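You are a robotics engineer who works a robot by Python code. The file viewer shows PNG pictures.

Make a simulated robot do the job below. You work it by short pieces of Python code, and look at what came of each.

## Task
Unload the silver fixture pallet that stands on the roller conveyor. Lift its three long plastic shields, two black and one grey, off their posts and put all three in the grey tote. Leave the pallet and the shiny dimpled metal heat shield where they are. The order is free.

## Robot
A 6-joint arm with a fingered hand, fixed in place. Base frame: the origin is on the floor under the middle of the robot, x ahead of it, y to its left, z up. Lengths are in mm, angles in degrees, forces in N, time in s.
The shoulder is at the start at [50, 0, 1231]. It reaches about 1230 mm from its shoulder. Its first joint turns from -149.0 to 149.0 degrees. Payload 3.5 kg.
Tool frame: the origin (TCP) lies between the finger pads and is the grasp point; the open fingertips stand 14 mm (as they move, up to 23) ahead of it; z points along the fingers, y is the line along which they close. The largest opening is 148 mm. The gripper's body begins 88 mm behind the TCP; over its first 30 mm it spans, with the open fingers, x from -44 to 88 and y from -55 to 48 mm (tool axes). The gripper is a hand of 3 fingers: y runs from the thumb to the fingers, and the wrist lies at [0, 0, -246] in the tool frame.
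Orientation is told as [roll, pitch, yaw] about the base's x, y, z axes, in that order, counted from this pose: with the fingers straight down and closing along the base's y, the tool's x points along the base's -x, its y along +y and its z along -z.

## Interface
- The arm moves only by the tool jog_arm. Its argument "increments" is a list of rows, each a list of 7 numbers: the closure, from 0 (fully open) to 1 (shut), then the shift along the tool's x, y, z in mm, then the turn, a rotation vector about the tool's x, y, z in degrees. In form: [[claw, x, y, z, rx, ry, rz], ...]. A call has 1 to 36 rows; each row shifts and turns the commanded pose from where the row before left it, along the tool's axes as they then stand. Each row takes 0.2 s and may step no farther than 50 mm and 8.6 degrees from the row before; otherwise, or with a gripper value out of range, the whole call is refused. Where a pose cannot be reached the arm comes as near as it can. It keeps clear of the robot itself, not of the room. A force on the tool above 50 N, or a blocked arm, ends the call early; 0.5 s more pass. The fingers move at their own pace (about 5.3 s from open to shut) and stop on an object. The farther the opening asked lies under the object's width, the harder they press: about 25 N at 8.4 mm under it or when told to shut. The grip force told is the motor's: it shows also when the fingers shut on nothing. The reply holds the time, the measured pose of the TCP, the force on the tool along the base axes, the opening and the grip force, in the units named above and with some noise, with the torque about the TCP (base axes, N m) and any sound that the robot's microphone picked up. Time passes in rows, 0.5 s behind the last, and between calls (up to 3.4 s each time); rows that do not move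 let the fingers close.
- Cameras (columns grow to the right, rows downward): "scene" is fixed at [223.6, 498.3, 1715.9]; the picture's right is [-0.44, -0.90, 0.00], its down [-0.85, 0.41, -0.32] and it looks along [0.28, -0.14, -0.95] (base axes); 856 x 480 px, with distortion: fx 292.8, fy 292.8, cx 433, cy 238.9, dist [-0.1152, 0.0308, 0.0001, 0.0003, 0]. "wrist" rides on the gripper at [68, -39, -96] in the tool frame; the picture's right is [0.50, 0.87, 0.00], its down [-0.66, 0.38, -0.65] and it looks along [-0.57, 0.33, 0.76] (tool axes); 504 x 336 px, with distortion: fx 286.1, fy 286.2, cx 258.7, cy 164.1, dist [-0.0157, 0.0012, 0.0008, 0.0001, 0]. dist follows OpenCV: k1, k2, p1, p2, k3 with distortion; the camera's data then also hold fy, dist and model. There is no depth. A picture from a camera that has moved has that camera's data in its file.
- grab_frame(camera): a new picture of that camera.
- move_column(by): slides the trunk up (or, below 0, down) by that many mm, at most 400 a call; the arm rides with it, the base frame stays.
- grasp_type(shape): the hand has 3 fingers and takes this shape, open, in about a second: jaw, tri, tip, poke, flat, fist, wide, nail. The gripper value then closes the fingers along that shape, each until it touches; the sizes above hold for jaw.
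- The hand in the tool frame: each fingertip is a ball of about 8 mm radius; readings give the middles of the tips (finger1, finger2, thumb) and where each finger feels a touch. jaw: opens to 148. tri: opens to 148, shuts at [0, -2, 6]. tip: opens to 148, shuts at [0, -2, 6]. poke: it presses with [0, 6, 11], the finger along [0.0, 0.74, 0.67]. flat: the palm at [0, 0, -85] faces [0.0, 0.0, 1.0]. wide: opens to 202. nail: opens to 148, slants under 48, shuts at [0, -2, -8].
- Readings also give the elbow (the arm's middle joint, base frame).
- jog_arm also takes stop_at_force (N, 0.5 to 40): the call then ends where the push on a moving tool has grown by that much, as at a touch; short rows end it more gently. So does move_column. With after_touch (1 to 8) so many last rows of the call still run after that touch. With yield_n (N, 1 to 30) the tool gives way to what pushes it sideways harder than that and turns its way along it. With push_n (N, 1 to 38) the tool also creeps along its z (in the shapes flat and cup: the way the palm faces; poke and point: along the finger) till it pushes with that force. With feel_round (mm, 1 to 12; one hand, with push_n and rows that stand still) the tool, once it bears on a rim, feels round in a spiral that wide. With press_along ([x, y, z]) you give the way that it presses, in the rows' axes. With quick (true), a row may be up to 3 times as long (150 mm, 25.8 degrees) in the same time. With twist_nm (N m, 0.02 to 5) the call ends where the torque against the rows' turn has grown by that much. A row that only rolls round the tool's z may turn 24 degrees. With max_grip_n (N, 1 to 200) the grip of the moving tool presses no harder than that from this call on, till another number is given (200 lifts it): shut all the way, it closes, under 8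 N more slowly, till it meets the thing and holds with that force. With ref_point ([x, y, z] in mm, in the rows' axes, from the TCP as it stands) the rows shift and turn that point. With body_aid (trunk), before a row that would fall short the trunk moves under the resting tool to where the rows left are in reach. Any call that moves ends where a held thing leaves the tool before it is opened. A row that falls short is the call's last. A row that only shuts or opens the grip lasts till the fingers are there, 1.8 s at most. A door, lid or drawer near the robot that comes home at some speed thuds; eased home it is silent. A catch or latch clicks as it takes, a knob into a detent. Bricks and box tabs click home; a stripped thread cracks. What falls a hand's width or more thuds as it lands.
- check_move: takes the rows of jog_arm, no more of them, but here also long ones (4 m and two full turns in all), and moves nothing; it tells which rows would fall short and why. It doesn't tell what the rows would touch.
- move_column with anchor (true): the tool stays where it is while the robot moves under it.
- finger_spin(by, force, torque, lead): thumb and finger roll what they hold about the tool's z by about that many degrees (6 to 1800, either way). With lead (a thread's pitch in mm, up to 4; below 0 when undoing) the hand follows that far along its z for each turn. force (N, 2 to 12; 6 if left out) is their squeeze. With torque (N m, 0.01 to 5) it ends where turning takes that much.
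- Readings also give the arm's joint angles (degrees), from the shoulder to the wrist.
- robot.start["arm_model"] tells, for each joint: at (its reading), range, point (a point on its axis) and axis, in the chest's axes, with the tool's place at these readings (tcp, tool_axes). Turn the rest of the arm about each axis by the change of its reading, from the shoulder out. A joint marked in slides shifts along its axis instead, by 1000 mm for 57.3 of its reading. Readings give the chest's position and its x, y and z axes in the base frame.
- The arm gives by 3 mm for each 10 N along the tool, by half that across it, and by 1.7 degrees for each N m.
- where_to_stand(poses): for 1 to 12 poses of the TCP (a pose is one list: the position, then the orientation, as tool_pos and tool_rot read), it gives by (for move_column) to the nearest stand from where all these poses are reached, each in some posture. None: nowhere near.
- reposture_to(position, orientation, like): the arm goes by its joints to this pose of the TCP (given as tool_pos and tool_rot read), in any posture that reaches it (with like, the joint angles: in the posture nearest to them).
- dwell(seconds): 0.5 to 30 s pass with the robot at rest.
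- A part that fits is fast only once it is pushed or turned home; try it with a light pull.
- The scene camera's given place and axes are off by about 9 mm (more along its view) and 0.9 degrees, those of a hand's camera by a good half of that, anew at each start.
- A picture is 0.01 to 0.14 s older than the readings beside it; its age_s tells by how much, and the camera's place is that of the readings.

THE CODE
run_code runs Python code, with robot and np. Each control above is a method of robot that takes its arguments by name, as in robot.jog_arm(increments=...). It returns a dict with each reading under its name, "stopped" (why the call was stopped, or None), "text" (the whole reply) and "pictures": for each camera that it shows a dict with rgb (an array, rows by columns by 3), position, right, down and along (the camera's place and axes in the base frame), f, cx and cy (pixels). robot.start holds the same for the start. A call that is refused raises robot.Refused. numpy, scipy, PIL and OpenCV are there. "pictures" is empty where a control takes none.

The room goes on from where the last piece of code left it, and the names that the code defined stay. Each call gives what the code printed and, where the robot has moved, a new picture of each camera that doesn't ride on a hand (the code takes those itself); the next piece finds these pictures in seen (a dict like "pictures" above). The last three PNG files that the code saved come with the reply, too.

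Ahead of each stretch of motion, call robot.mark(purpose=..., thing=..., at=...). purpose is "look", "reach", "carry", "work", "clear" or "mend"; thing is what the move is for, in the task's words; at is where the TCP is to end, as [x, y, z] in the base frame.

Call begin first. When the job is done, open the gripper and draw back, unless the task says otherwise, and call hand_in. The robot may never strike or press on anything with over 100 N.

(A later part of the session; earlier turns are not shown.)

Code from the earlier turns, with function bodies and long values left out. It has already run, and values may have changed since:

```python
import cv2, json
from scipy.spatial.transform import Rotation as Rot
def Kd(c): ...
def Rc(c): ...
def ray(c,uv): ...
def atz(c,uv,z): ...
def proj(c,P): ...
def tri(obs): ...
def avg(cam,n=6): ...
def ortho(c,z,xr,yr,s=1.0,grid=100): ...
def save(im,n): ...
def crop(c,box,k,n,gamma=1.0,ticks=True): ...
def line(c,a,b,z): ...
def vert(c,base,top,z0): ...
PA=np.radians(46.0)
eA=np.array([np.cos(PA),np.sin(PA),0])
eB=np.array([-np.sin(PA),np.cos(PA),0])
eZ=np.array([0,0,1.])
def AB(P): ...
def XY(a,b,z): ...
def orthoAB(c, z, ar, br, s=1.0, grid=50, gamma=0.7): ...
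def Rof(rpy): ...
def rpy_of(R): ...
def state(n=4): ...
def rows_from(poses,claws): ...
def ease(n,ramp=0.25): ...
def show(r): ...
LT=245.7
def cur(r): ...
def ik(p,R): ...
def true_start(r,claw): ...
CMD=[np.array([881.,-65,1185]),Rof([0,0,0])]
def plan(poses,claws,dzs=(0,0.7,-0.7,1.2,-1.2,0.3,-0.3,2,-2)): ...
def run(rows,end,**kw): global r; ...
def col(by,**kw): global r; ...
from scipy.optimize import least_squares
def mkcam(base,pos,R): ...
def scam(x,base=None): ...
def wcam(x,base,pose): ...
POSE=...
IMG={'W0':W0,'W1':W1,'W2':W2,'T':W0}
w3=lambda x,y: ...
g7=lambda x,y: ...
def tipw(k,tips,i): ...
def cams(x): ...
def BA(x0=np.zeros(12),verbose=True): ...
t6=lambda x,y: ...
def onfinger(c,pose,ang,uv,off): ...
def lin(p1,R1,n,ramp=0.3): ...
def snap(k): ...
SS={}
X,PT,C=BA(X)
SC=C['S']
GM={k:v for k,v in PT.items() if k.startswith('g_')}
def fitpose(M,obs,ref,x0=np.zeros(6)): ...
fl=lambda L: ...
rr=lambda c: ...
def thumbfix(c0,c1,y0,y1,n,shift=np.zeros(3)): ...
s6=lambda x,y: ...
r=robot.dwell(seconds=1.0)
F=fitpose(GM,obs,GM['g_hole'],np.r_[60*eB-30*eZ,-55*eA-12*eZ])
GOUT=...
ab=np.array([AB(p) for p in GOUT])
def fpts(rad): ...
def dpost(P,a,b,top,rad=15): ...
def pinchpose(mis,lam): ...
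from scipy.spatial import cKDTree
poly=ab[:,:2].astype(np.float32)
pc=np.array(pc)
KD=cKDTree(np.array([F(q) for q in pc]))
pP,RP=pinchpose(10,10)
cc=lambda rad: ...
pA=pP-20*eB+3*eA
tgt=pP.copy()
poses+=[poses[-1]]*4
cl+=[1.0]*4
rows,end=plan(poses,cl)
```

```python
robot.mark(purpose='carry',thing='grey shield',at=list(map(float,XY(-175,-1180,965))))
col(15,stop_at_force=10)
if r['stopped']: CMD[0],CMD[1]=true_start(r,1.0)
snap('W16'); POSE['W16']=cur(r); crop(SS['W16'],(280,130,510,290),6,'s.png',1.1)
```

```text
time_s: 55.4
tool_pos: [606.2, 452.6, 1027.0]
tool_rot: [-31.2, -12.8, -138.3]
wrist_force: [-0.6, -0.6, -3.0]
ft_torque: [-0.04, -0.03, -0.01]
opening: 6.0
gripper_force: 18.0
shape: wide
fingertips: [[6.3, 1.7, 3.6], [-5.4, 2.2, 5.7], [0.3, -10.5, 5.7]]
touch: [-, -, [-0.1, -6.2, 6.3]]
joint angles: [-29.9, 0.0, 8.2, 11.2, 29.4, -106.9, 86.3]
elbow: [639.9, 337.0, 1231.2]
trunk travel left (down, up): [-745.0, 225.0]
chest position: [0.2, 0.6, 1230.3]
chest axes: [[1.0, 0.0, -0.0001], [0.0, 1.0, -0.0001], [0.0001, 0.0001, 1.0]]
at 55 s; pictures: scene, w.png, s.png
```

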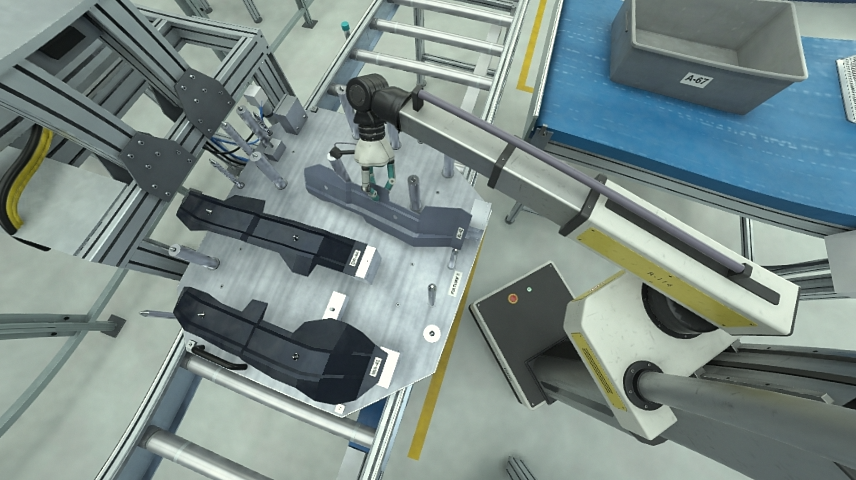

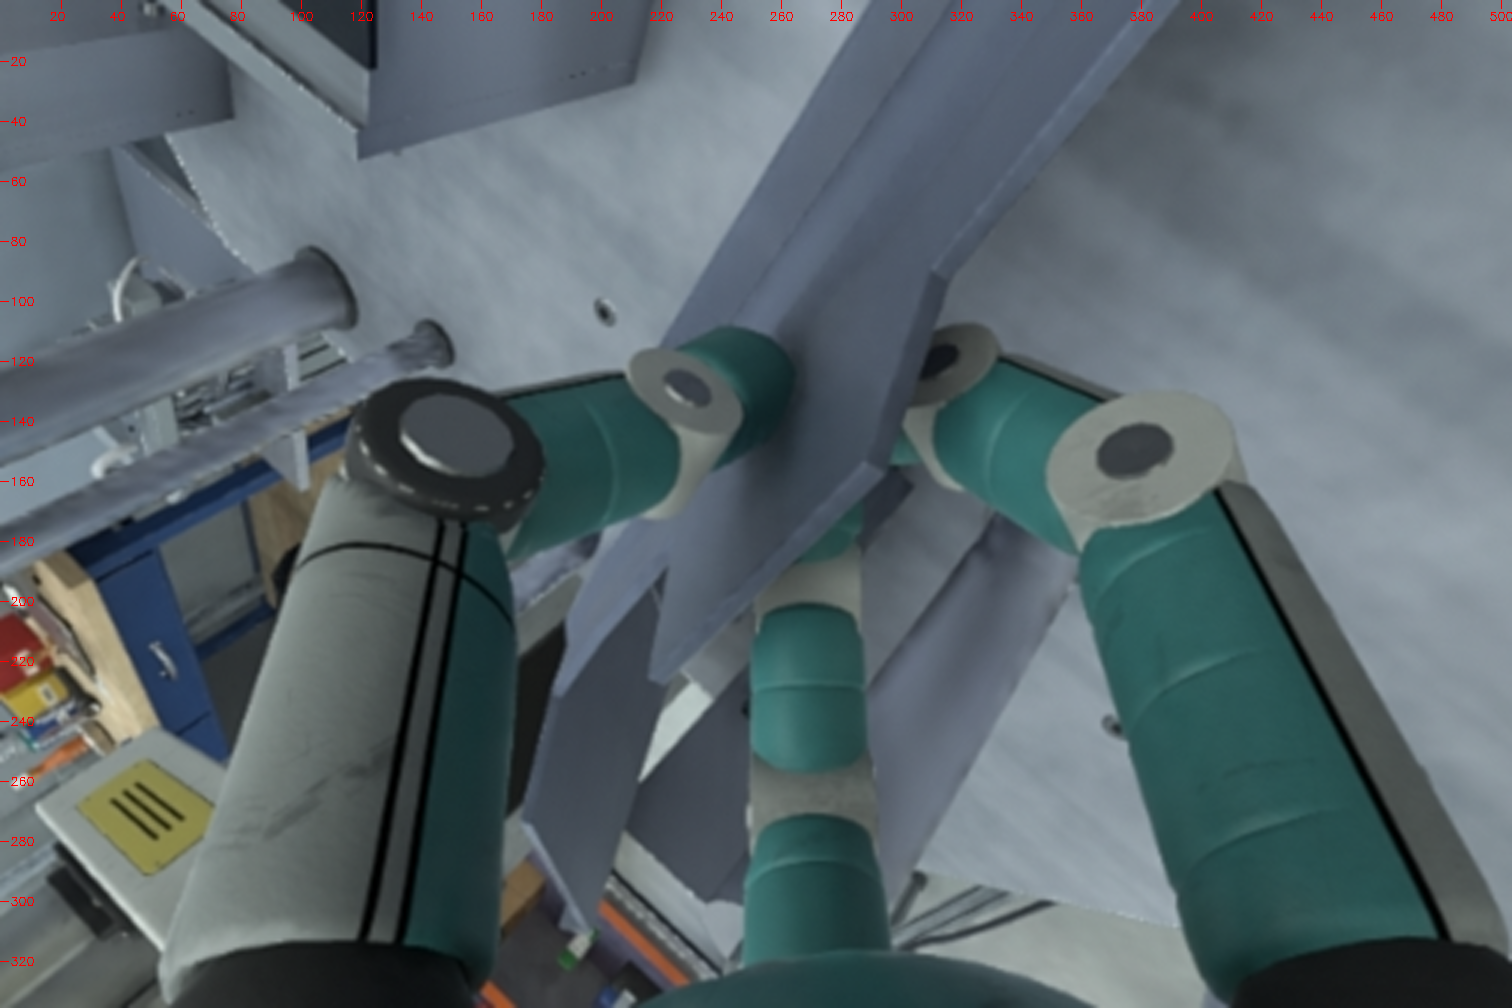

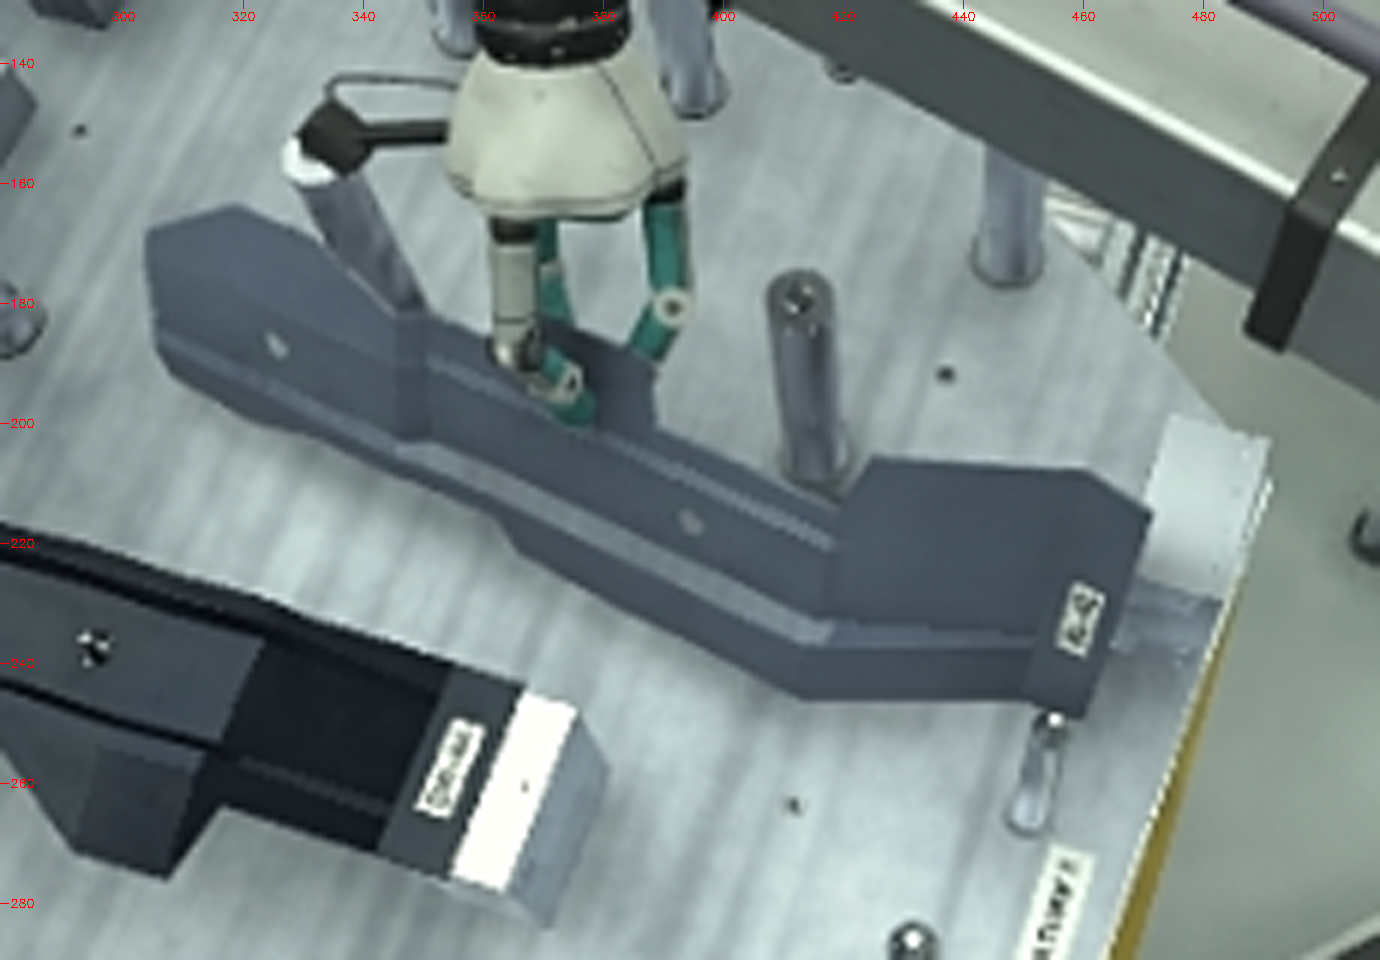

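```python
rows,end=plan(lin(CMD[0]+20*eB+6*eA,CMD[1],4),1.0)
if rows:
    run(rows,end,max_grip_n=23)
    if not r['stopped']: col(45,stop_at_force=8)
    if r['stopped']: CMD[0],CMD[1]=true_start(r,1.0)
    snap('W17'); POSE['W17']=cur(r); crop(SS['W17'],(280,130,510,290),6,'s.png',1.1)
```

```text
dz 0 rows 4 max step 6.5 0.0
time_s: 56.6
tool_pos: [594.9, 470.0, 1025.9]
tool_rot: [-31.6, -12.9, -138.6]
wrist_force: [-0.2, 0.4, -1.4]
ft_torque: [-0.01, -0.07, -0.03]
opening: 5.9
gripper_force: 23.1
shape: wide
fingertips: [[5.4, 1.7, 4.5], [-5.4, 2.2, 5.7], [0.3, -10.5, 5.7]]
touch: [-, -, [-0.5, -6.0, 4.8]]
joint angles: [-31.3, 0.0, 8.3, 11.2, 30.1, -106.2, 88.0]
elbow: [631.5, 351.8, 1231.1]
joints allow a turn about the tool's z of: [80.0, -260.0]
trunk travel left (down, up): [-745.0, 225.0]
chest position: [0.3, 0.7, 1230.2]
chest axes: [[1.0, 0.0, -0.0002], [0.0, 1.0, -0.0002], [0.0002, 0.0002, 1.0]]
time_s: 59.8
tool_pos: [595.1, 470.4, 1069.6]
tool_rot: [-31.7, -13.0, -138.7]
wrist_force: [0.8, 0.0, -2.8]
ft_torque: [-0.04, -0.05, -0.01]
opening: 5.9
gripper_force: 22.5
shape: wide
fingertips: [[5.4, 1.7, 4.5], [-5.4, 2.2, 5.7], [0.3, -10.5, 5.7]]
touch: [-, -, [-0.4, -6.6, 4.7]]
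joint angles: [-31.3, 0.0, 8.3, 11.1, 30.2, -106.3, 88.0]
elbow: [630.1, 353.4, 1275.2]
trunk travel left (down, up): [-790.0, 180.0]
chest position: [0.1, -0.3, 1274.3]
chest axes: [[1.0, 0.0, -0.0002], [0.0, 1.0, -0.0003], [0.0002, 0.0003, 1.0]]
at 60 s; pictures: scene, w.png, s.png
```

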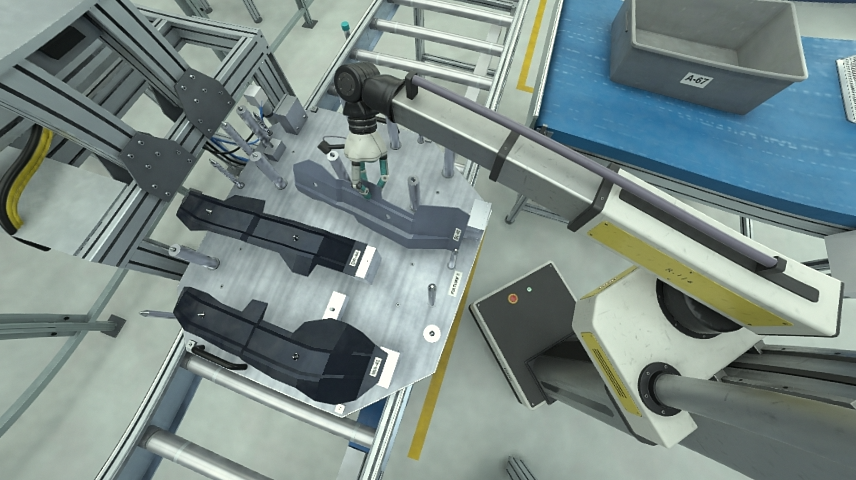

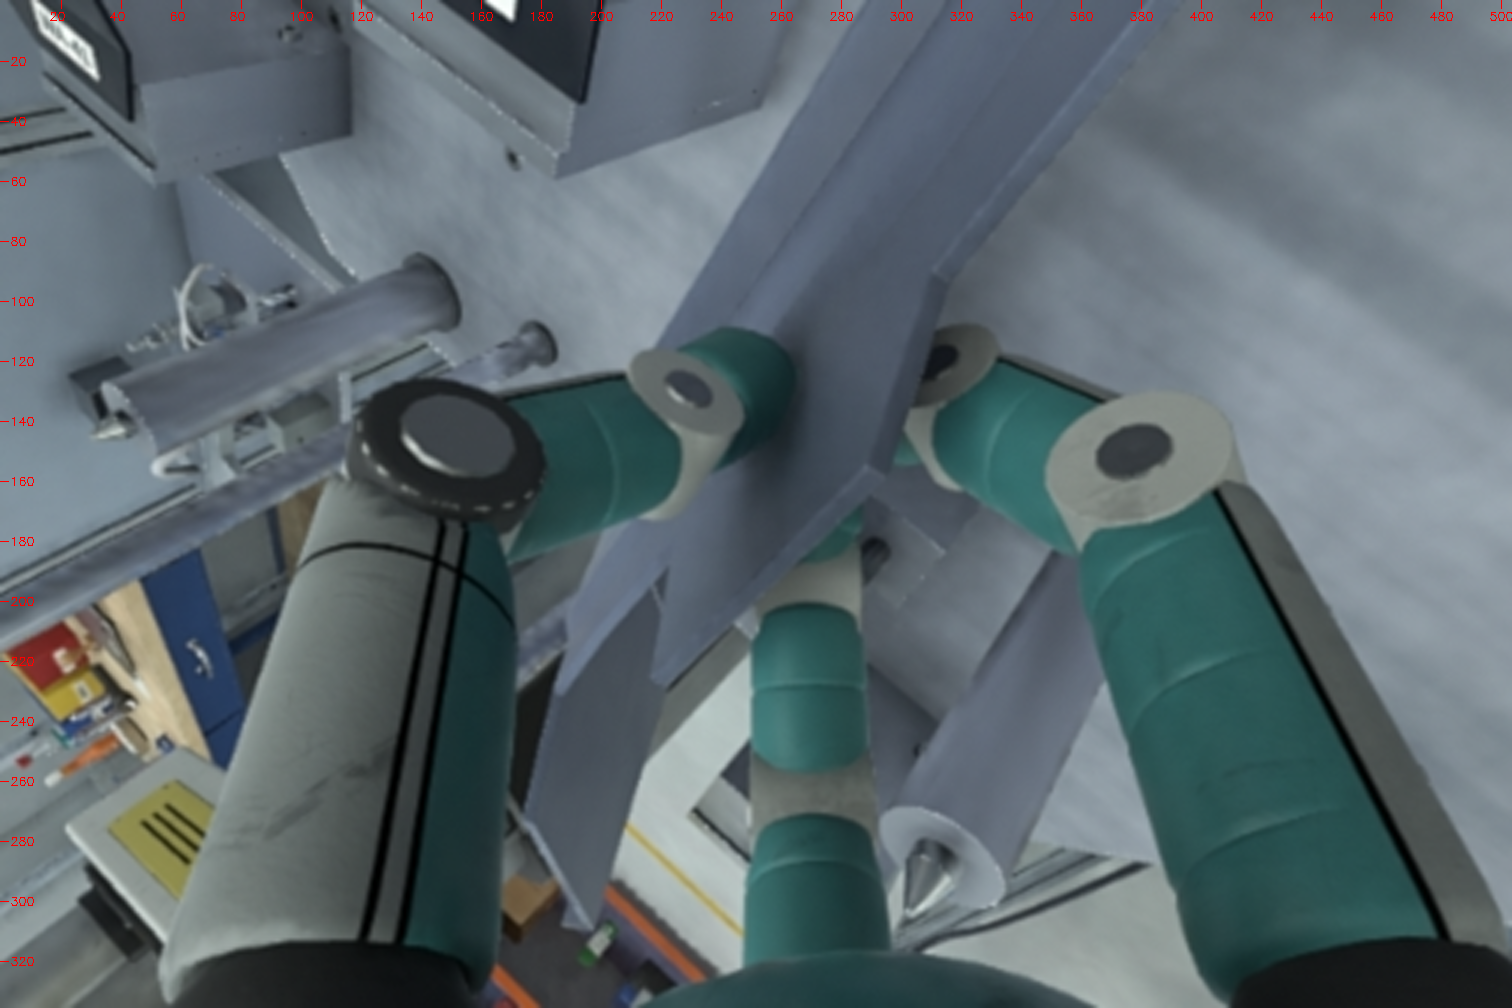

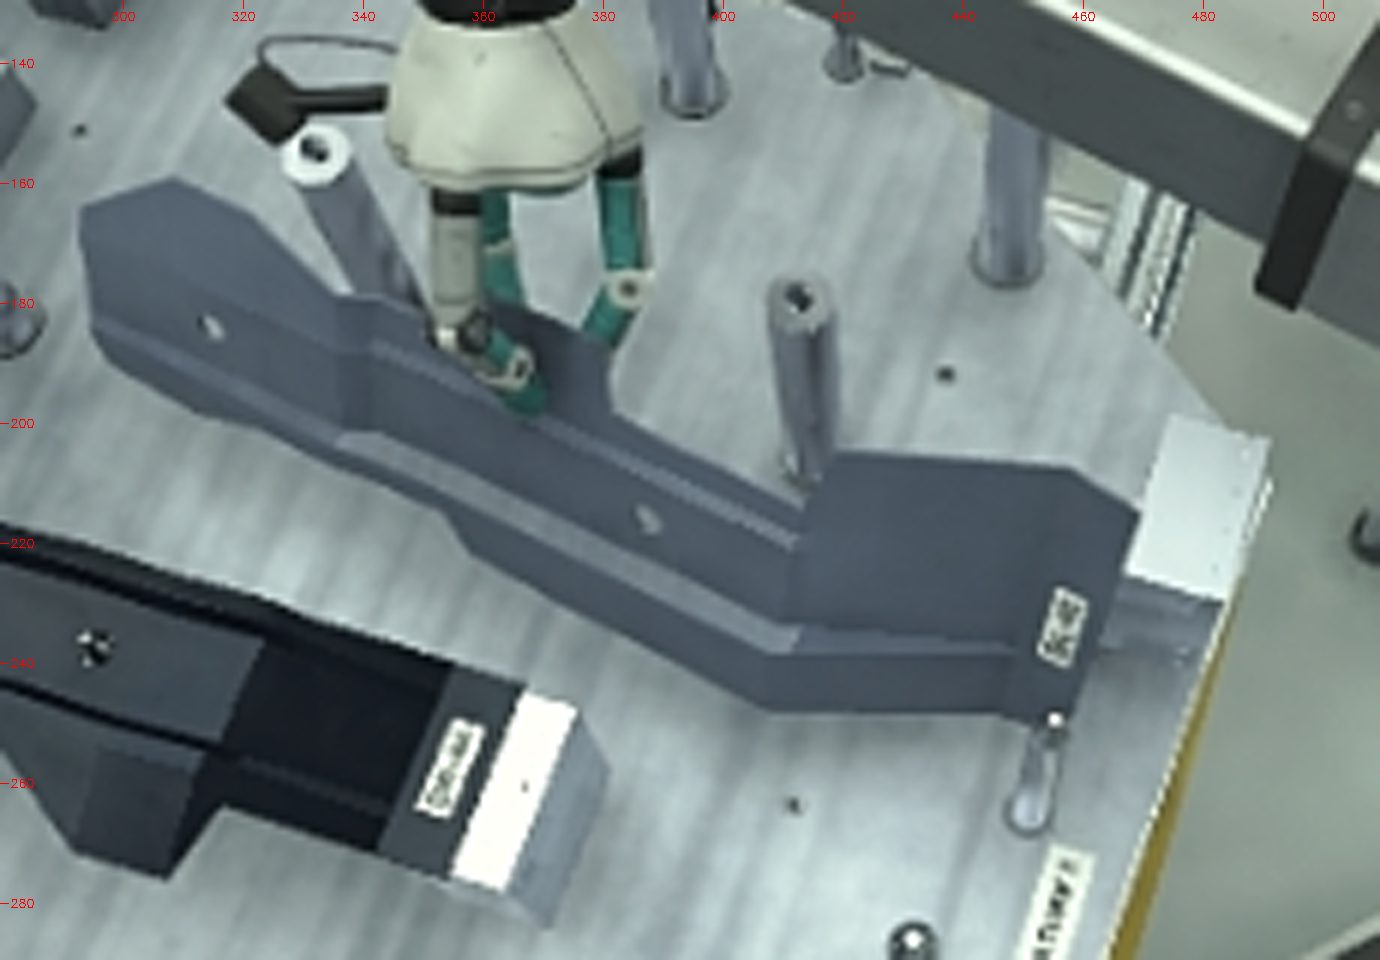

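```python
C=cams(X);W=C['W17']
obs=[('g_tab_near',W,w3(652,678),3),('g_tabroot_near',W,w3(666,568),3),('g_tab_far',W,w3(868,466),3),('g_tabroot_far',W,w3(933,272),4),('g_bend-',W,w3(556,693),3),('g_spike',W,w3(526,820),4),
('g_fl_out',SC,s6(472,552),.7),('g_fl_in',SC,s6(442,513),.7),('g_hole',SC,s6(650,519),.7),('g_hole2',SC,s6(211,326),.7),('g_end-',SC,s6(1140,514),.7),('g_bend+',SC,s6(766,712),.7),('g_tabroot_near',SC,s6(611,411),.7),('g_spike',SC,s6(838,451),.7),('g_end+',SC,s6(1066,730),1.5)]
F=fitpose(GM,obs,GM['g_hole'],np.r_[90*eB,-65*eA-12*eZ])
p,R=POSE['W17']
GT=np.array([R.T@(F(q)-p) for q in GOUT]); print(GT.round())
RG=R.T@np.c_[F(eA)-F(0*eA),F(eB)-F(0*eA),F(eZ)-F(0*eA)]; print(RG.round(3))
print(np.array([AB(F(q)) for q in GOUT]).round())
# tote fit
def totepts(v):
    a,b,ang,L,Wd,zr,Lb,Wb=v; u=np.array([np.cos(PA+np.radians(ang)),np.sin(PA+np.radians(ang)),0]);w=np.cross(eZ,u);c=XY(a,b,0)
    sg=[(1,1),(-1,1),(-1,-1),(1,-1)]
    return np.array([c+i*L/2*u+j*Wd/2*w+zr*eZ for i,j in sg]),np.array([c+i*Lb/2*u+j*Wb/2*w+ZB*eZ for i,j in sg])
ZB=882
def tres(v):
    T_,B_=totepts(v);u=proj(SC,T_);b=proj(SC,B_)
    e=proj(SC,np.linspace(T_[0],T_[3],300));e2=proj(SC,np.linspace(T_[2],T_[3],600))
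    return np.r_[u[0]-t6(275,264),u[1]-t6(1293,461),u[2]-t6(1207,18),b[0]-(609.5,80),b[1]-t6(928,693),b[2]-t6(886,302),b[3]-t6(127,146),np.linalg.norm(e-t6(272,5),axis=1).min(),np.linalg.norm(e2-t6(950,3),axis=1).min()]
s=least_squares(tres,[-165,-1125,2,555,375,1052,545,365]);TV=s.x;print(TV.round(1),s.fun.round(1))
col(175)
snap('W18'); POSE['W18']=cur(r)
```

```text
shift [ 32.1 107.3 -21.1] rot(a,b,z) [-65.3   9.8  -6.9] res [-0.3  0.6  1.5 -2.2 -0.8 -1.   1.3  1.3 -0.4 -0.1 -0.3  1.2 -0.4 -0.1
  0.1  0.3 -0.9  0.9  0.3 -0.4 -0.1 -0.3 -0.6 -0.7  0.5  1.   1.9 -0.5
  0.1  0.2]
[[-243.   44.   23.]
 [-138.    1.    1.]
 [-120.   -4.   30.]
 [ -38.   -5.    9.]
 [ -35.   -8.  -24.]
 [  22.   -8.  -32.]
 [  36.   -3.  -12.]
 [  76.  -11.  -16.]
 [  87.  -19.  -18.]
 [ 121.  -17.  -40.]
 [ 173.  -17.  -51.]
 [ 243.   -4.  -31.]
 [ 281.   12.   22.]
 [ 284.   15.   33.]
 [ 265.   13.   50.]
 [ 200.   -3.   68.]
 [ 151.  -13.   60.]
 [  55.   -9.   79.]
 [  49.   -2.  102.]
 [ -98.    1.  142.]
 [-217.   60.  155.]]
[[ 0.983  0.179  0.028]
 [ 0.007  0.118 -0.993]
 [-0.181  0.977  0.115]]
[[ 504. -106. 1082.]
 [ 617.  -91. 1099.]
 [ 631.  -73. 1074.]
 [ 715.  -90. 1073.]
 [ 723. -105. 1101.]
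 [ 779. -113. 1095.]
 [ 789. -108. 1073.]
 [ 830. -106. 1072.]
 [ 843. -102. 1075.]
 [ 879. -118. 1085.]
 [ 930. -128. 1081.]
 [ 993. -134. 1042.]
 [1019. -122.  982.]
 [1020. -119.  970.]
 [ 999. -107.  962.]
 [ 937.  -78.  970.]
 [ 892.  -70.  993.]
 [ 795.  -55.  996.]
 [ 784.  -48.  975.]
 [ 635.  -18.  974.]
 [ 507.  -51.  959.]]
[ -166.8 -1127.7     2.    561.8   375.2  1048.3   559.4   368.6] [ 0.2 -0.9 -0.1  0.6 -0.2  0.4  0.4  0.1  1.5 -0.1 -1.4  1.2  0.1 -0.8
  0.3  0.7]
time_s: 62.4
tool_pos: [594.8, 470.7, 1245.7]
tool_rot: [-31.6, -13.0, -138.7]
wrist_force: [-0.6, -0.3, -1.9]
ft_torque: [-0.03, -0.08, 0.01]
opening: 5.9
gripper_force: 22.6
shape: wide
fingertips: [[5.4, 1.7, 4.5], [-5.4, 2.2, 5.7], [0.3, -10.5, 5.7]]
touch: [-, -, [0.4, -5.3, 5.1]]
joint angles: [-31.3, 0.0, 8.3, 11.1, 30.1, -106.2, 88.0]
elbow: [630.0, 353.9, 1451.4]
trunk travel left (down, up): [-965.0, 5.0]
chest position: [0.4, 0.4, 1451.0]
chest axes: [[1.0, 0.0, -0.0001], [0.0, 1.0, -0.0002], [0.0001, 0.0002, 1.0]]
at 62 s; pictures: scene, w.png
```

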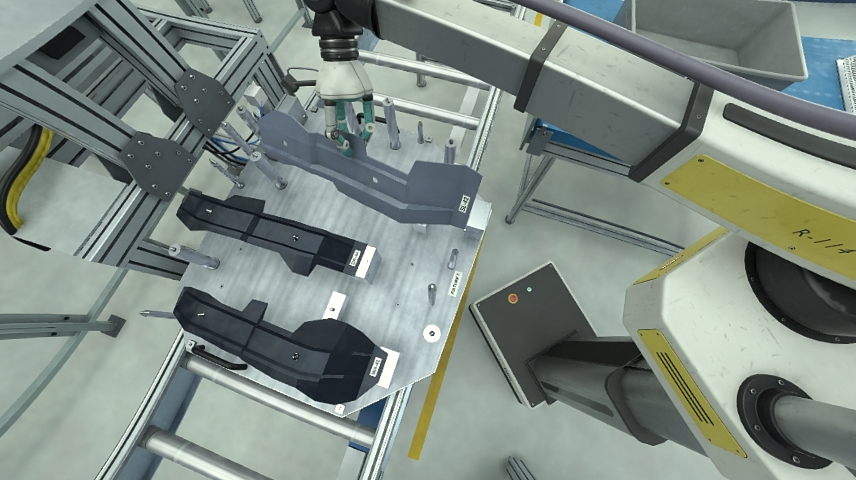

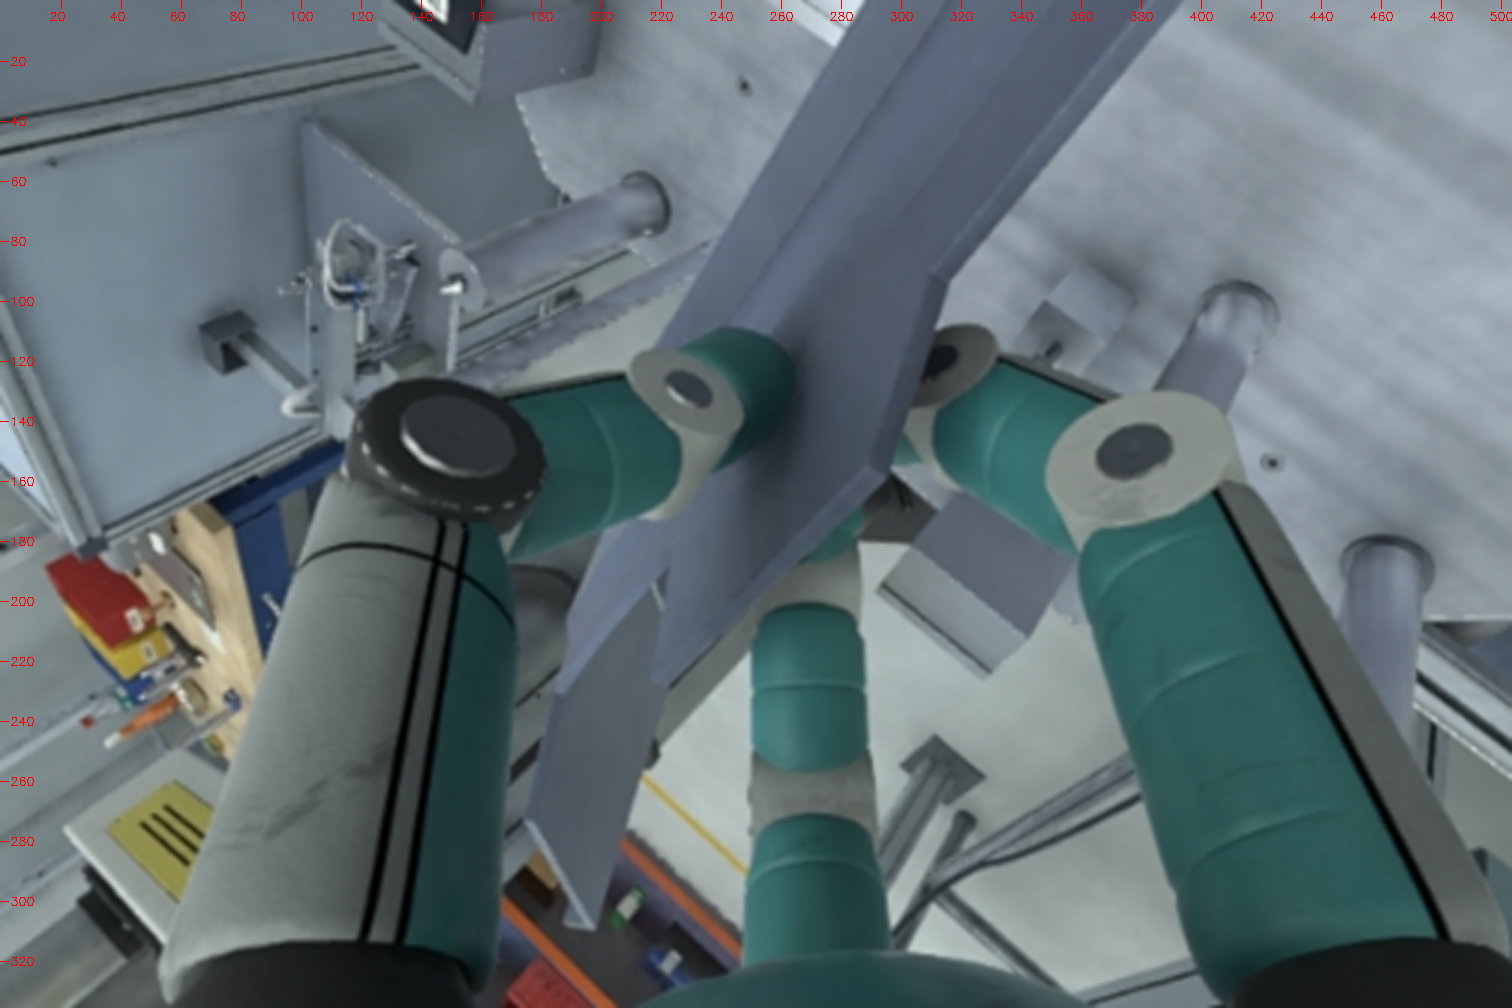

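```python
def toteframe():
    u=np.array([np.cos(PA+np.radians(TV[2])),np.sin(PA+np.radians(TV[2])),0]); return XY(TV[0],TV[1],0),u,np.cross(eZ,u)
TC,tu,tw=toteframe()
def UV(P): P=np.atleast_2d(P)-TC; return np.c_[P@tu,P@tw,P[:,2]]
def dense(Q,n=8): return np.concatenate([np.linspace(Q[i],Q[(i+1)%len(Q)],n,endpoint=False) for i in range(len(Q))])
def RtoteGrey(th,lam,yw=0):
    R=np.c_[tu,-tw,-eZ]
    return Rot.from_rotvec(eZ*yw,degrees=True).as_matrix()@Rot.from_rotvec(-tu*th,degrees=True).as_matrix()@R@Rot.from_euler('y',-lam,degrees=True).as_matrix()
def sag(Q,d): return (Q-[0,-4,5])@Rot.from_euler('x',d,degrees=True).as_matrix().T+[0,-4,5]
for lam in(10,12,14,16):
    R=RtoteGrey(45,lam); Q=UV(TC+sag(GT,15)@R.T)
    print(lam,AB(R[:,2]).round(2),Q.min(0).round(),Q.max(0).round(),Q[[15,18,19,20],2].round())
POSTS=[(663,-170,1056),(886,-175,1063),(604,-307,1056),(797,-360,1091),(950,-362,1096),(510,-26,1045)]
def clear(poses,Q):
    out=[]
    for p,R in poses:
        P=p+Q@R.T
        d=min(dpost(P,*q).min() for q in POSTS)
        U=UV(P); m=(abs(U[:,0])<330)&(abs(U[:,1])<235)
        out.append((round(d),round(U[m,2].min()-TV[5]) if m.any() else None,round(np.hypot(P[:,0]-50,P[:,1]).min())))
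    return out
def swing(p1,R1,n,t0=0.,t1=1.,bulge=0.,ramp=0.25,rv=None):
    w0=CMD[0]-LT*CMD[1][:,2]; w1=p1-LT*R1[:,2]; w1[2]=w0[2]
    if rv is None: rv=Rot.from_matrix(R1@CMD[1].T).as_rotvec()
    mid=(w0+w1)/2-[50,0,w0[2]]; mid/=np.linalg.norm(mid); out=[]
    for t in ease(n,ramp)[1:]:
        s=np.interp(np.clip((t-t0)/(t1-t0),0,1),np.linspace(0,1,101),ease(100,0.2))
        R=Rot.from_rotvec(rv*s).as_matrix()@CMD[1]
        out.append((w0+(w1-w0)*t+bulge*4*t*(1-t)*mid+LT*R[:,2],R))
    return out
R1=RtoteGrey(45,13); Q=UV(TC+sag(GT,15)@R1.T)
p1=TC-(Q[:,0].min()+Q[:,0].max())/2*tu-28*tw+1200*eZ
poses=swing(p1,R1,36,0.3,1.0,ramp=0.25)
print(AB(poses[-1][0]),ik(*poses[-1])); print(clear(poses,dense(GT)))
print(true_start(r,1.0)[0],CMD[0])
rows,end=plan(poses,1.0)
```

```text
10 [-0.15 -0.7  -0.7 ] [-245. -103. -109.] [273.  21.  32.] [ -85.  -94. -109.  -76.]
12 [-0.18 -0.7  -0.69] [-247.  -97. -106.] [270.  22.  38.] [ -89.  -95. -106.  -70.]
14 [-0.22 -0.69 -0.69] [-251.  -91. -103.] [267.  22.  44.] [ -94.  -96. -103.  -64.]
16 [-0.25 -0.69 -0.68] [-255.  -89.  -99.] [263.  24.  50.] [-98. -96. -99. -57.]
[ -175.51978693 -1155.98737059  1280.45218993] {'q1': np.float64(53.6), 'rad': np.float64(962.5), 'wz': np.float64(1449.7), 'q5': np.float64(-6.8), 'q6': np.float64(-43.9), 'q7': np.float64(-3.3)}
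[(80, None, 469), (82, None, 461), (86, None, 449), (88, None, 433), (73, None, 414), (64, None, 393), (67, None, 372), (85, None, 352), (100, None, 336), (80, None, 323), (61, None, 315), (64, None, 312), (82, None, 317), (88, None, 337), (118, None, 370), (162, None, 410), (214, None, 451), (270, None, 492), (326, None, 538), (382, None, 587), (436, None, 633), (490, None, 678), (543, None, 724), (594, None, 764), (645, 60, 805), (696, 69, 848), (747, 81, 890), (798, 94, 932), (847, 109, 970), (891, 124, 1004), (930, 136, 1033), (961, 144, 1056), (985, 149, 1074), (1002, 150, 1085), (1012, 151, 1093), (1015, 151, 1095)]
[ 595.56630609  469.61714061 1246.13815583] [ 594.62364614  469.89907428 1245.4309618 ]
would fall short: row 11, 12, 13, 14, 15, 16, 17, 18, 19, 20, 21, 22, 23, 24, 25, 26, 27, 28, 31, 32, 33 (row 11: joint 5 at its end (1 is at the shoulder); short by 30.0 mm and 0.0 degrees; no clear posture reaches the last pose from here; with body_aid the robot looks for a place from which the rows are in reach)
fingertips at the last pose, as now bent (base frame): [[717.0, -930.0, 1280.0], [710.0, -937.0, 1281.0], [707.0, -927.0, 1271.0]]
at 62 s; pictures: scene
```

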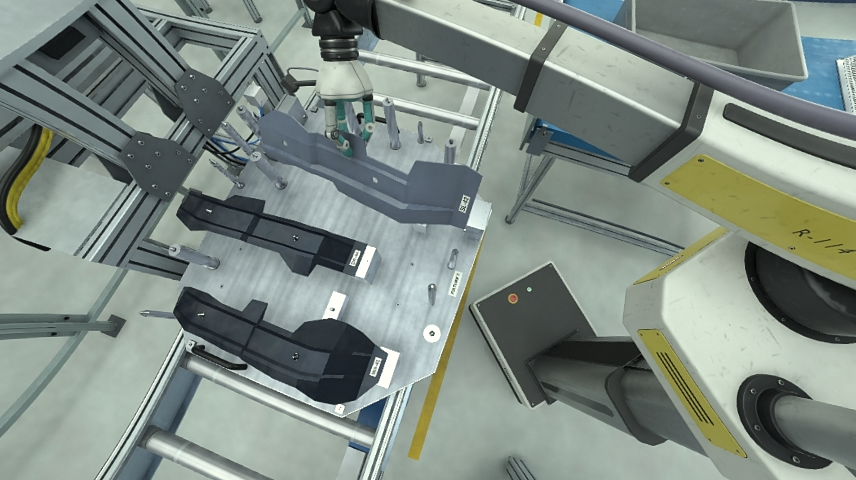

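```python
CMD[0],CMD[1]=true_start(r,1.0)
R1=RtoteGrey(45,14.5); Q=UV(TC+sag(GT,15)@R1.T)
p1=TC-(Q[:,0].min()+Q[:,0].max())/2*tu-38*tw+1200*eZ
poses=swing(p1,R1,36,0.0,1.0,ramp=0.25)
print(AB(poses[-1][0]),min(ik(*q)['q6'] for q in poses)); cl=clear(poses,dense(GT)); print(cl)
rows,end=plan(poses,1.0)
if rows and min(c[0] for c in cl)>30:
    run(rows,end)
    if r['stopped']: CMD[0],CMD[1]=true_start(r,1.0)
    snap('W19'); POSE['W19']=cur(r); crop(SS['W19'],(560,0,856,170),5,'s.png',1.0)
```

```text
[ -172.37571451 -1165.88409146  1282.12402868] -110.0
[(81, None, 469), (83, None, 462), (88, None, 450), (85, None, 433), (67, None, 415), (58, None, 397), (67, None, 381), (79, None, 372), (46, None, 371), (13, None, 379), (44, None, 395), (90, None, 419), (136, None, 449), (178, None, 481), (225, None, 511), (274, None, 540), (324, None, 569), (373, None, 599), (416, None, 632), (460, None, 667), (504, None, 704), (550, None, 742), (596, 89, 778), (642, 80, 813), (688, 89, 849), (734, 98, 886), (781, 109, 923), (826, 119, 960), (870, 129, 995), (910, 137, 1024), (944, 143, 1050), (973, 146, 1071), (996, 148, 1087), (1012, 149, 1099), (1022, 149, 1106), (1025, 149, 1108)]
dz 0.7 rows 36 max step 50.3 3.0
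at 62 s; pictures: scene
```

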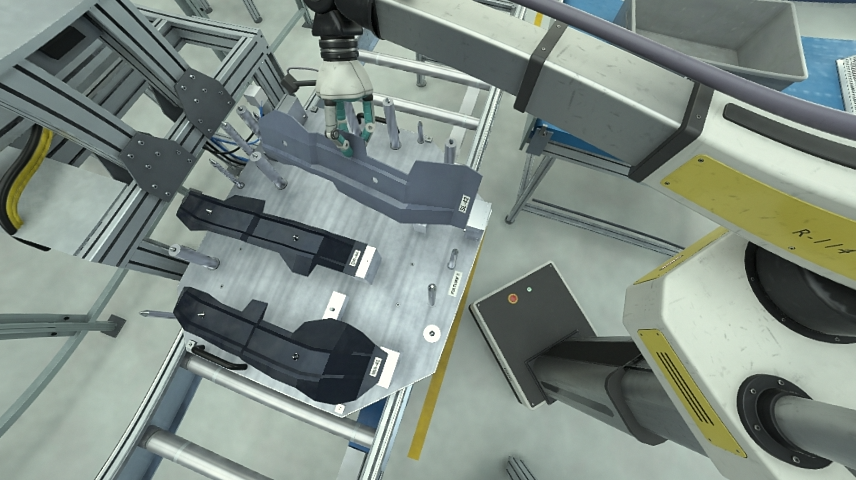

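```python
best=None
for t0 in(0,0.04,0.08):
  for bg in(0,-40,-70):
    ps=swing(p1,R1,36,t0,1.0,bulge=bg,ramp=0.2); cl=clear(ps,dense(GT)); st=max(np.linalg.norm(a[0]-b[0]) for a,b in zip(ps,ps[1:]))
    q6=min(ik(*q)['q6'] for q in ps); d=min(c[0] for c in cl); body=min(c[2] for c in cl)
    print(t0,bg,q6,d,body,round(st,1))
    if q6>-113.5 and st<49.8 and body>310 and (best is None or d>best[0]): best=(d,ps)
rows,end=plan(best[1],1.0,dzs=(0.7,0,1.2,0.3))
if rows and best[0]>30:
    run(rows,end)
    if r['stopped']: CMD[0],CMD[1]=true_start(r,1.0)
    snap('W19'); POSE['W19']=cur(r); crop(SS['W19'],(560,0,856,170),5,'s.png',1.0)
```

```text
0 0 -110.0 19 370 48.1
0 -40 -109.7 25 348 47.9
0 -70 -109.4 41 330 48.5
0.04 0 -111.0 19 362 48.6
0.04 -40 -110.6 34 337 48.4
0.04 -70 -110.3 51 319 49.0
0.08 0 -112.0 28 351 49.0
0.08 -40 -111.6 47 327 48.9
0.08 -70 -111.3 53 308 49.5
would fall short: row 16, 18, 20, 22, 23, 24, 25, 26, 27, 28, 29, 30, 31, 32, 33, 34, 35 (row 16: the arm can't take that pose from this posture; short by 34.0 mm and 2.0 degrees; another posture of the arm reaches the last pose; with body_aid the robot looks for a place from which the rows are in reach)
fingertips at the last pose, as now bent (base frame): [[726.0, -934.0, 1278.0], [719.0, -941.0, 1279.0], [716.0, -932.0, 1269.0]]
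at 62 s; pictures: scene
```

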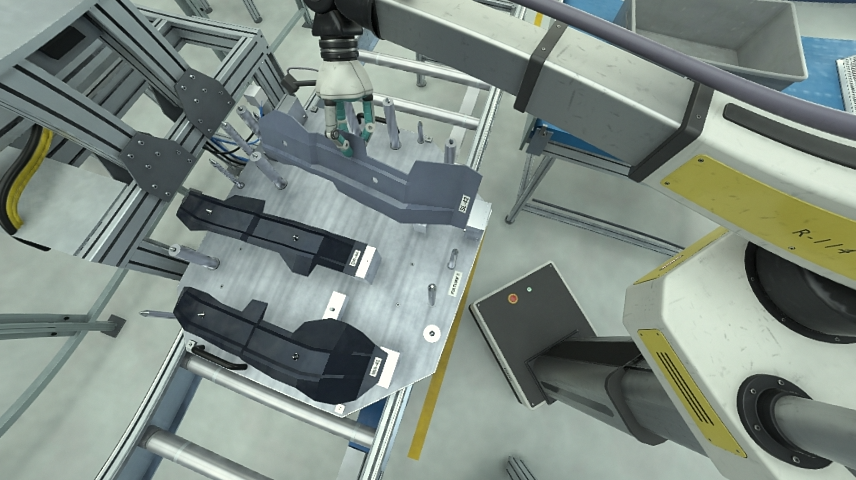

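```python
def plan(poses,claws,d0s=(0,0.7,-0.7,1.3,-1.3),des=(0,0.6,-0.6,1.2,-1.2,2,-2)):
    P=np.array([CMD[0]]+[p for p,R in poses]); s=np.cumsum(np.linalg.norm(np.diff(P,axis=0),axis=1)); s=s/max(s[-1],1e-6)
    cand=sorted([(a,b) for a in d0s for b in des],key=lambda q:d0s.index(q[0])+des.index(q[1]))
    for d0,de in cand:
        ps=[tuple(CMD)]+[(p-(d0+de*t)*eZ,R) for (p,R),t in zip(poses,s)]
        rows=rows_from(ps,claws); ck=robot.check_move(increments=rows)
        if 'every row' in ck['text']:
            print('trim',d0,de,'rows',len(rows),'max step',np.linalg.norm(np.array(rows)[:,1:4],axis=1).max().round(1),np.linalg.norm(np.array(rows)[:,4:],axis=1).max().round(1)); return rows,ps[-1]
    print(ck['text']); return None,None
rows,end=plan(best[1],1.0,d0s=(0.7,0,1.3,-0.7))
if rows:
    run(rows,end)
    if r['stopped']: CMD[0],CMD[1]=true_start(r,1.0)
    snap('W19'); POSE['W19']=cur(r); crop(SS['W19'],(560,0,856,170),5,'s.png',1.0)
```

```text
trim 1.3 1.2 rows 36 max step 49.0 3.0
time_s: 64.7
tool_pos: [553.9, 243.7, 1230.5]
tool_rot: [-24.3, -12.7, -139.0]
wrist_force: [-0.6, 0.5, -2.2]
ft_torque: [-0.02, -0.03, -0.04]
opening: 5.9
gripper_force: 22.8
shape: wide
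fingertips: [[5.4, 1.7, 4.5], [-5.4, 2.2, 5.7], [0.3, -10.5, 5.7]]
touch: [-, -, [0.5, -5.9, 4.8]]
joint angles: [-18.3, 0.0, 4.4, 7.1, 18.7, -110.1, 73.4]
elbow: [565.7, 168.1, 1448.8]
out of reach, approached as far as the arm can: row 9 (row 9: the arm can't take that pose from this posture; short by 37.0 mm and 2.0 degrees)
joints allow a turn about the tool's z of: [90.0, -240.0]
trunk travel left (down, up): [-965.0, 5.0]
chest position: [0.6, 0.4, 1451.2]
chest axes: [[1.0, 0.0, -0.0002], [0.0, 1.0, -0.0003], [0.0002, 0.0003, 1.0]]
at 65 s; pictures: scene, w.png, s.png
```

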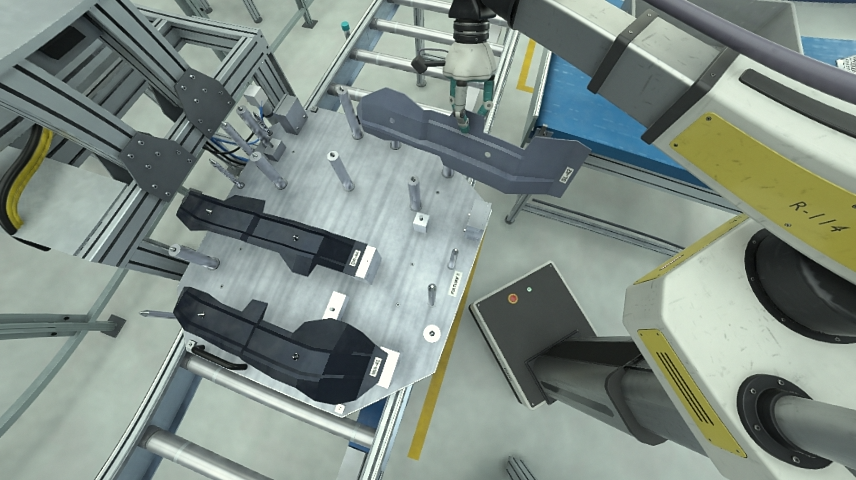

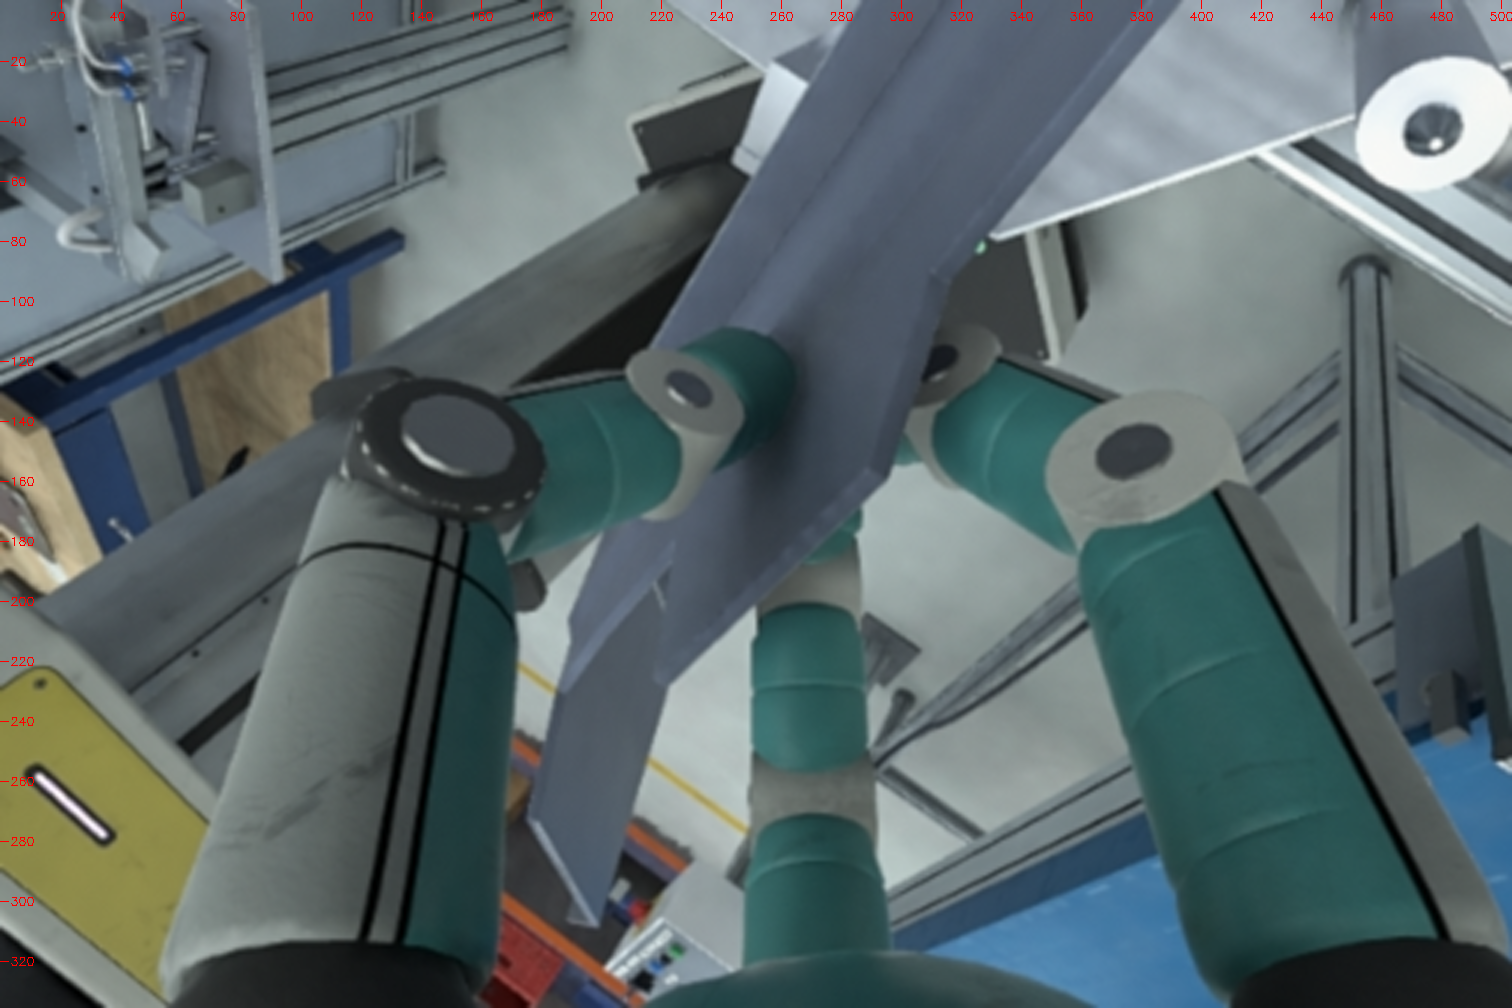

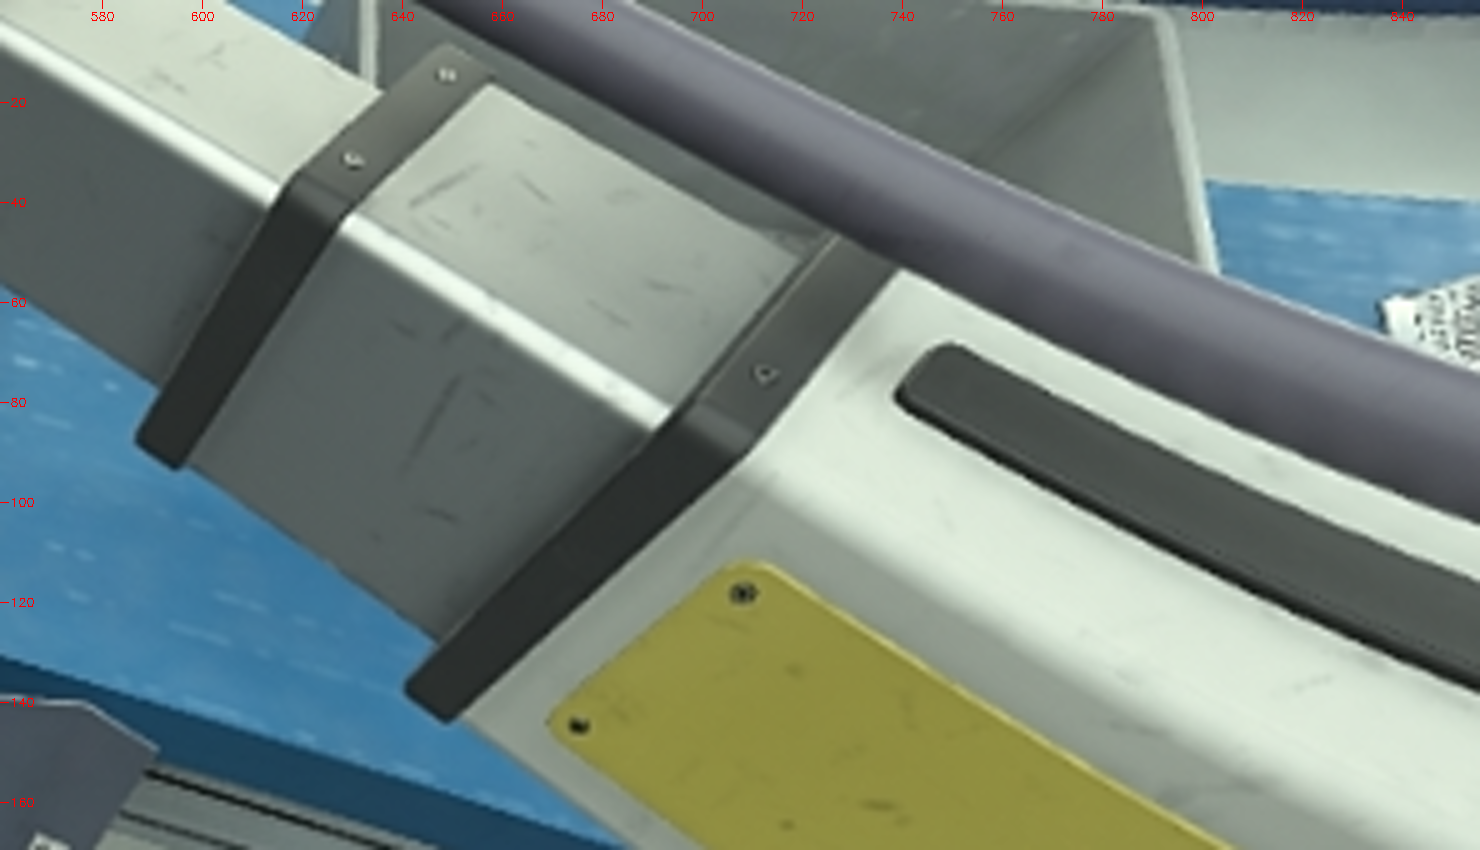

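```python
import re
CMD[0],CMD[1]=true_start(r,1.0); print(CMD[0],rpy_of(CMD[1]))
def shortrows(ck):
    if 'every row' in ck['text']: return set()
    return set(map(int,re.findall(r'\d+',ck['text'].split('(')[0])))
def band(path,claw,span=3.5):
    dz=np.linspace(-span,span,36-len(path)); p,R=path[-1]
    ps=[tuple(CMD)]+list(path)+[(p+d*eZ,R) for d in dz]
    bad=shortrows(robot.check_move(increments=rows_from(ps,claw)))
    ok=[d for i,d in enumerate(dz) if i+len(path)+1 not in bad]
    return (min(ok),max(ok),len(ok)) if ok else None
ps=swing(p1,R1,32,0.03,1.0,bulge=-30,ramp=0.2)
for k in(0,4,8,12,16,20,24,28,31):
    path=[ps[i] for i in sorted(set(np.linspace(0,k,4).astype(int)))]
    print(k,AB(ps[k][0]).round(),ps[k][1][2].round(2),band(path,1.0))
print(clear(ps,dense(GT)),min(ik(*q)['q6'] for q in ps))
```

```text
[ 555.4921028   245.51510328 1234.02032547] [ -24.25492233  -12.74581175 -138.98650832]
0 [ 559. -231. 1234.] [-0.22 -0.4  -0.89] (np.float64(-3.5), np.float64(3.5), 35)
4 [ 487. -291. 1231.] [-0.22 -0.38 -0.9 ] (np.float64(-3.5), np.float64(0.564516129032258), 19)
8 [ 373. -418. 1218.] [-0.22 -0.2  -0.95] (np.float64(-3.5), np.float64(1.016129032258064), 21)
12 [ 261. -561. 1213.] [-0.21  0.01 -0.98] (np.float64(-3.5), np.float64(1.241935483870968), 21)
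16 [ 152. -708. 1218.] [-0.21  0.22 -0.95] (np.float64(-3.274193548387097), np.float64(1.467741935483871), 22)
20 [  46. -858. 1234.] [-0.2   0.42 -0.89] (np.float64(-3.5), np.float64(0.564516129032258), 19)
24 [  -56. -1009.  1261.] [-0.19  0.6  -0.78] (np.float64(-3.5), np.float64(2.14516129032258), 23)
28 [ -146. -1135.  1283.] [-0.18  0.7  -0.69] (np.float64(-3.274193548387097), np.float64(0.564516129032258), 18)
31 [ -172. -1166.  1284.] [-0.18  0.71 -0.68] (np.float64(-3.5), np.float64(0.33870967741935454), 18)
[(89, None, 323), (92, None, 318), (84, None, 312), (71, None, 307), (63, None, 307), (64, None, 316), (59, None, 334), (84, None, 361), (120, None, 392), (163, None, 423), (208, None, 454), (254, None, 486), (300, None, 518), (344, None, 550), (389, None, 585), (433, None, 620), (477, None, 657), (520, None, 695), (564, None, 729), (609, 101, 765), (653, 80, 802), (698, 89, 839), (743, 99, 877), (788, 109, 915), (833, 120, 953), (877, 130, 989), (919, 139, 1022), (956, 146, 1052), (986, 149, 1076), (1008, 151, 1094), (1021, 151, 1104), (1026, 151, 1108)] -111.8
at 65 s; pictures: scene
```

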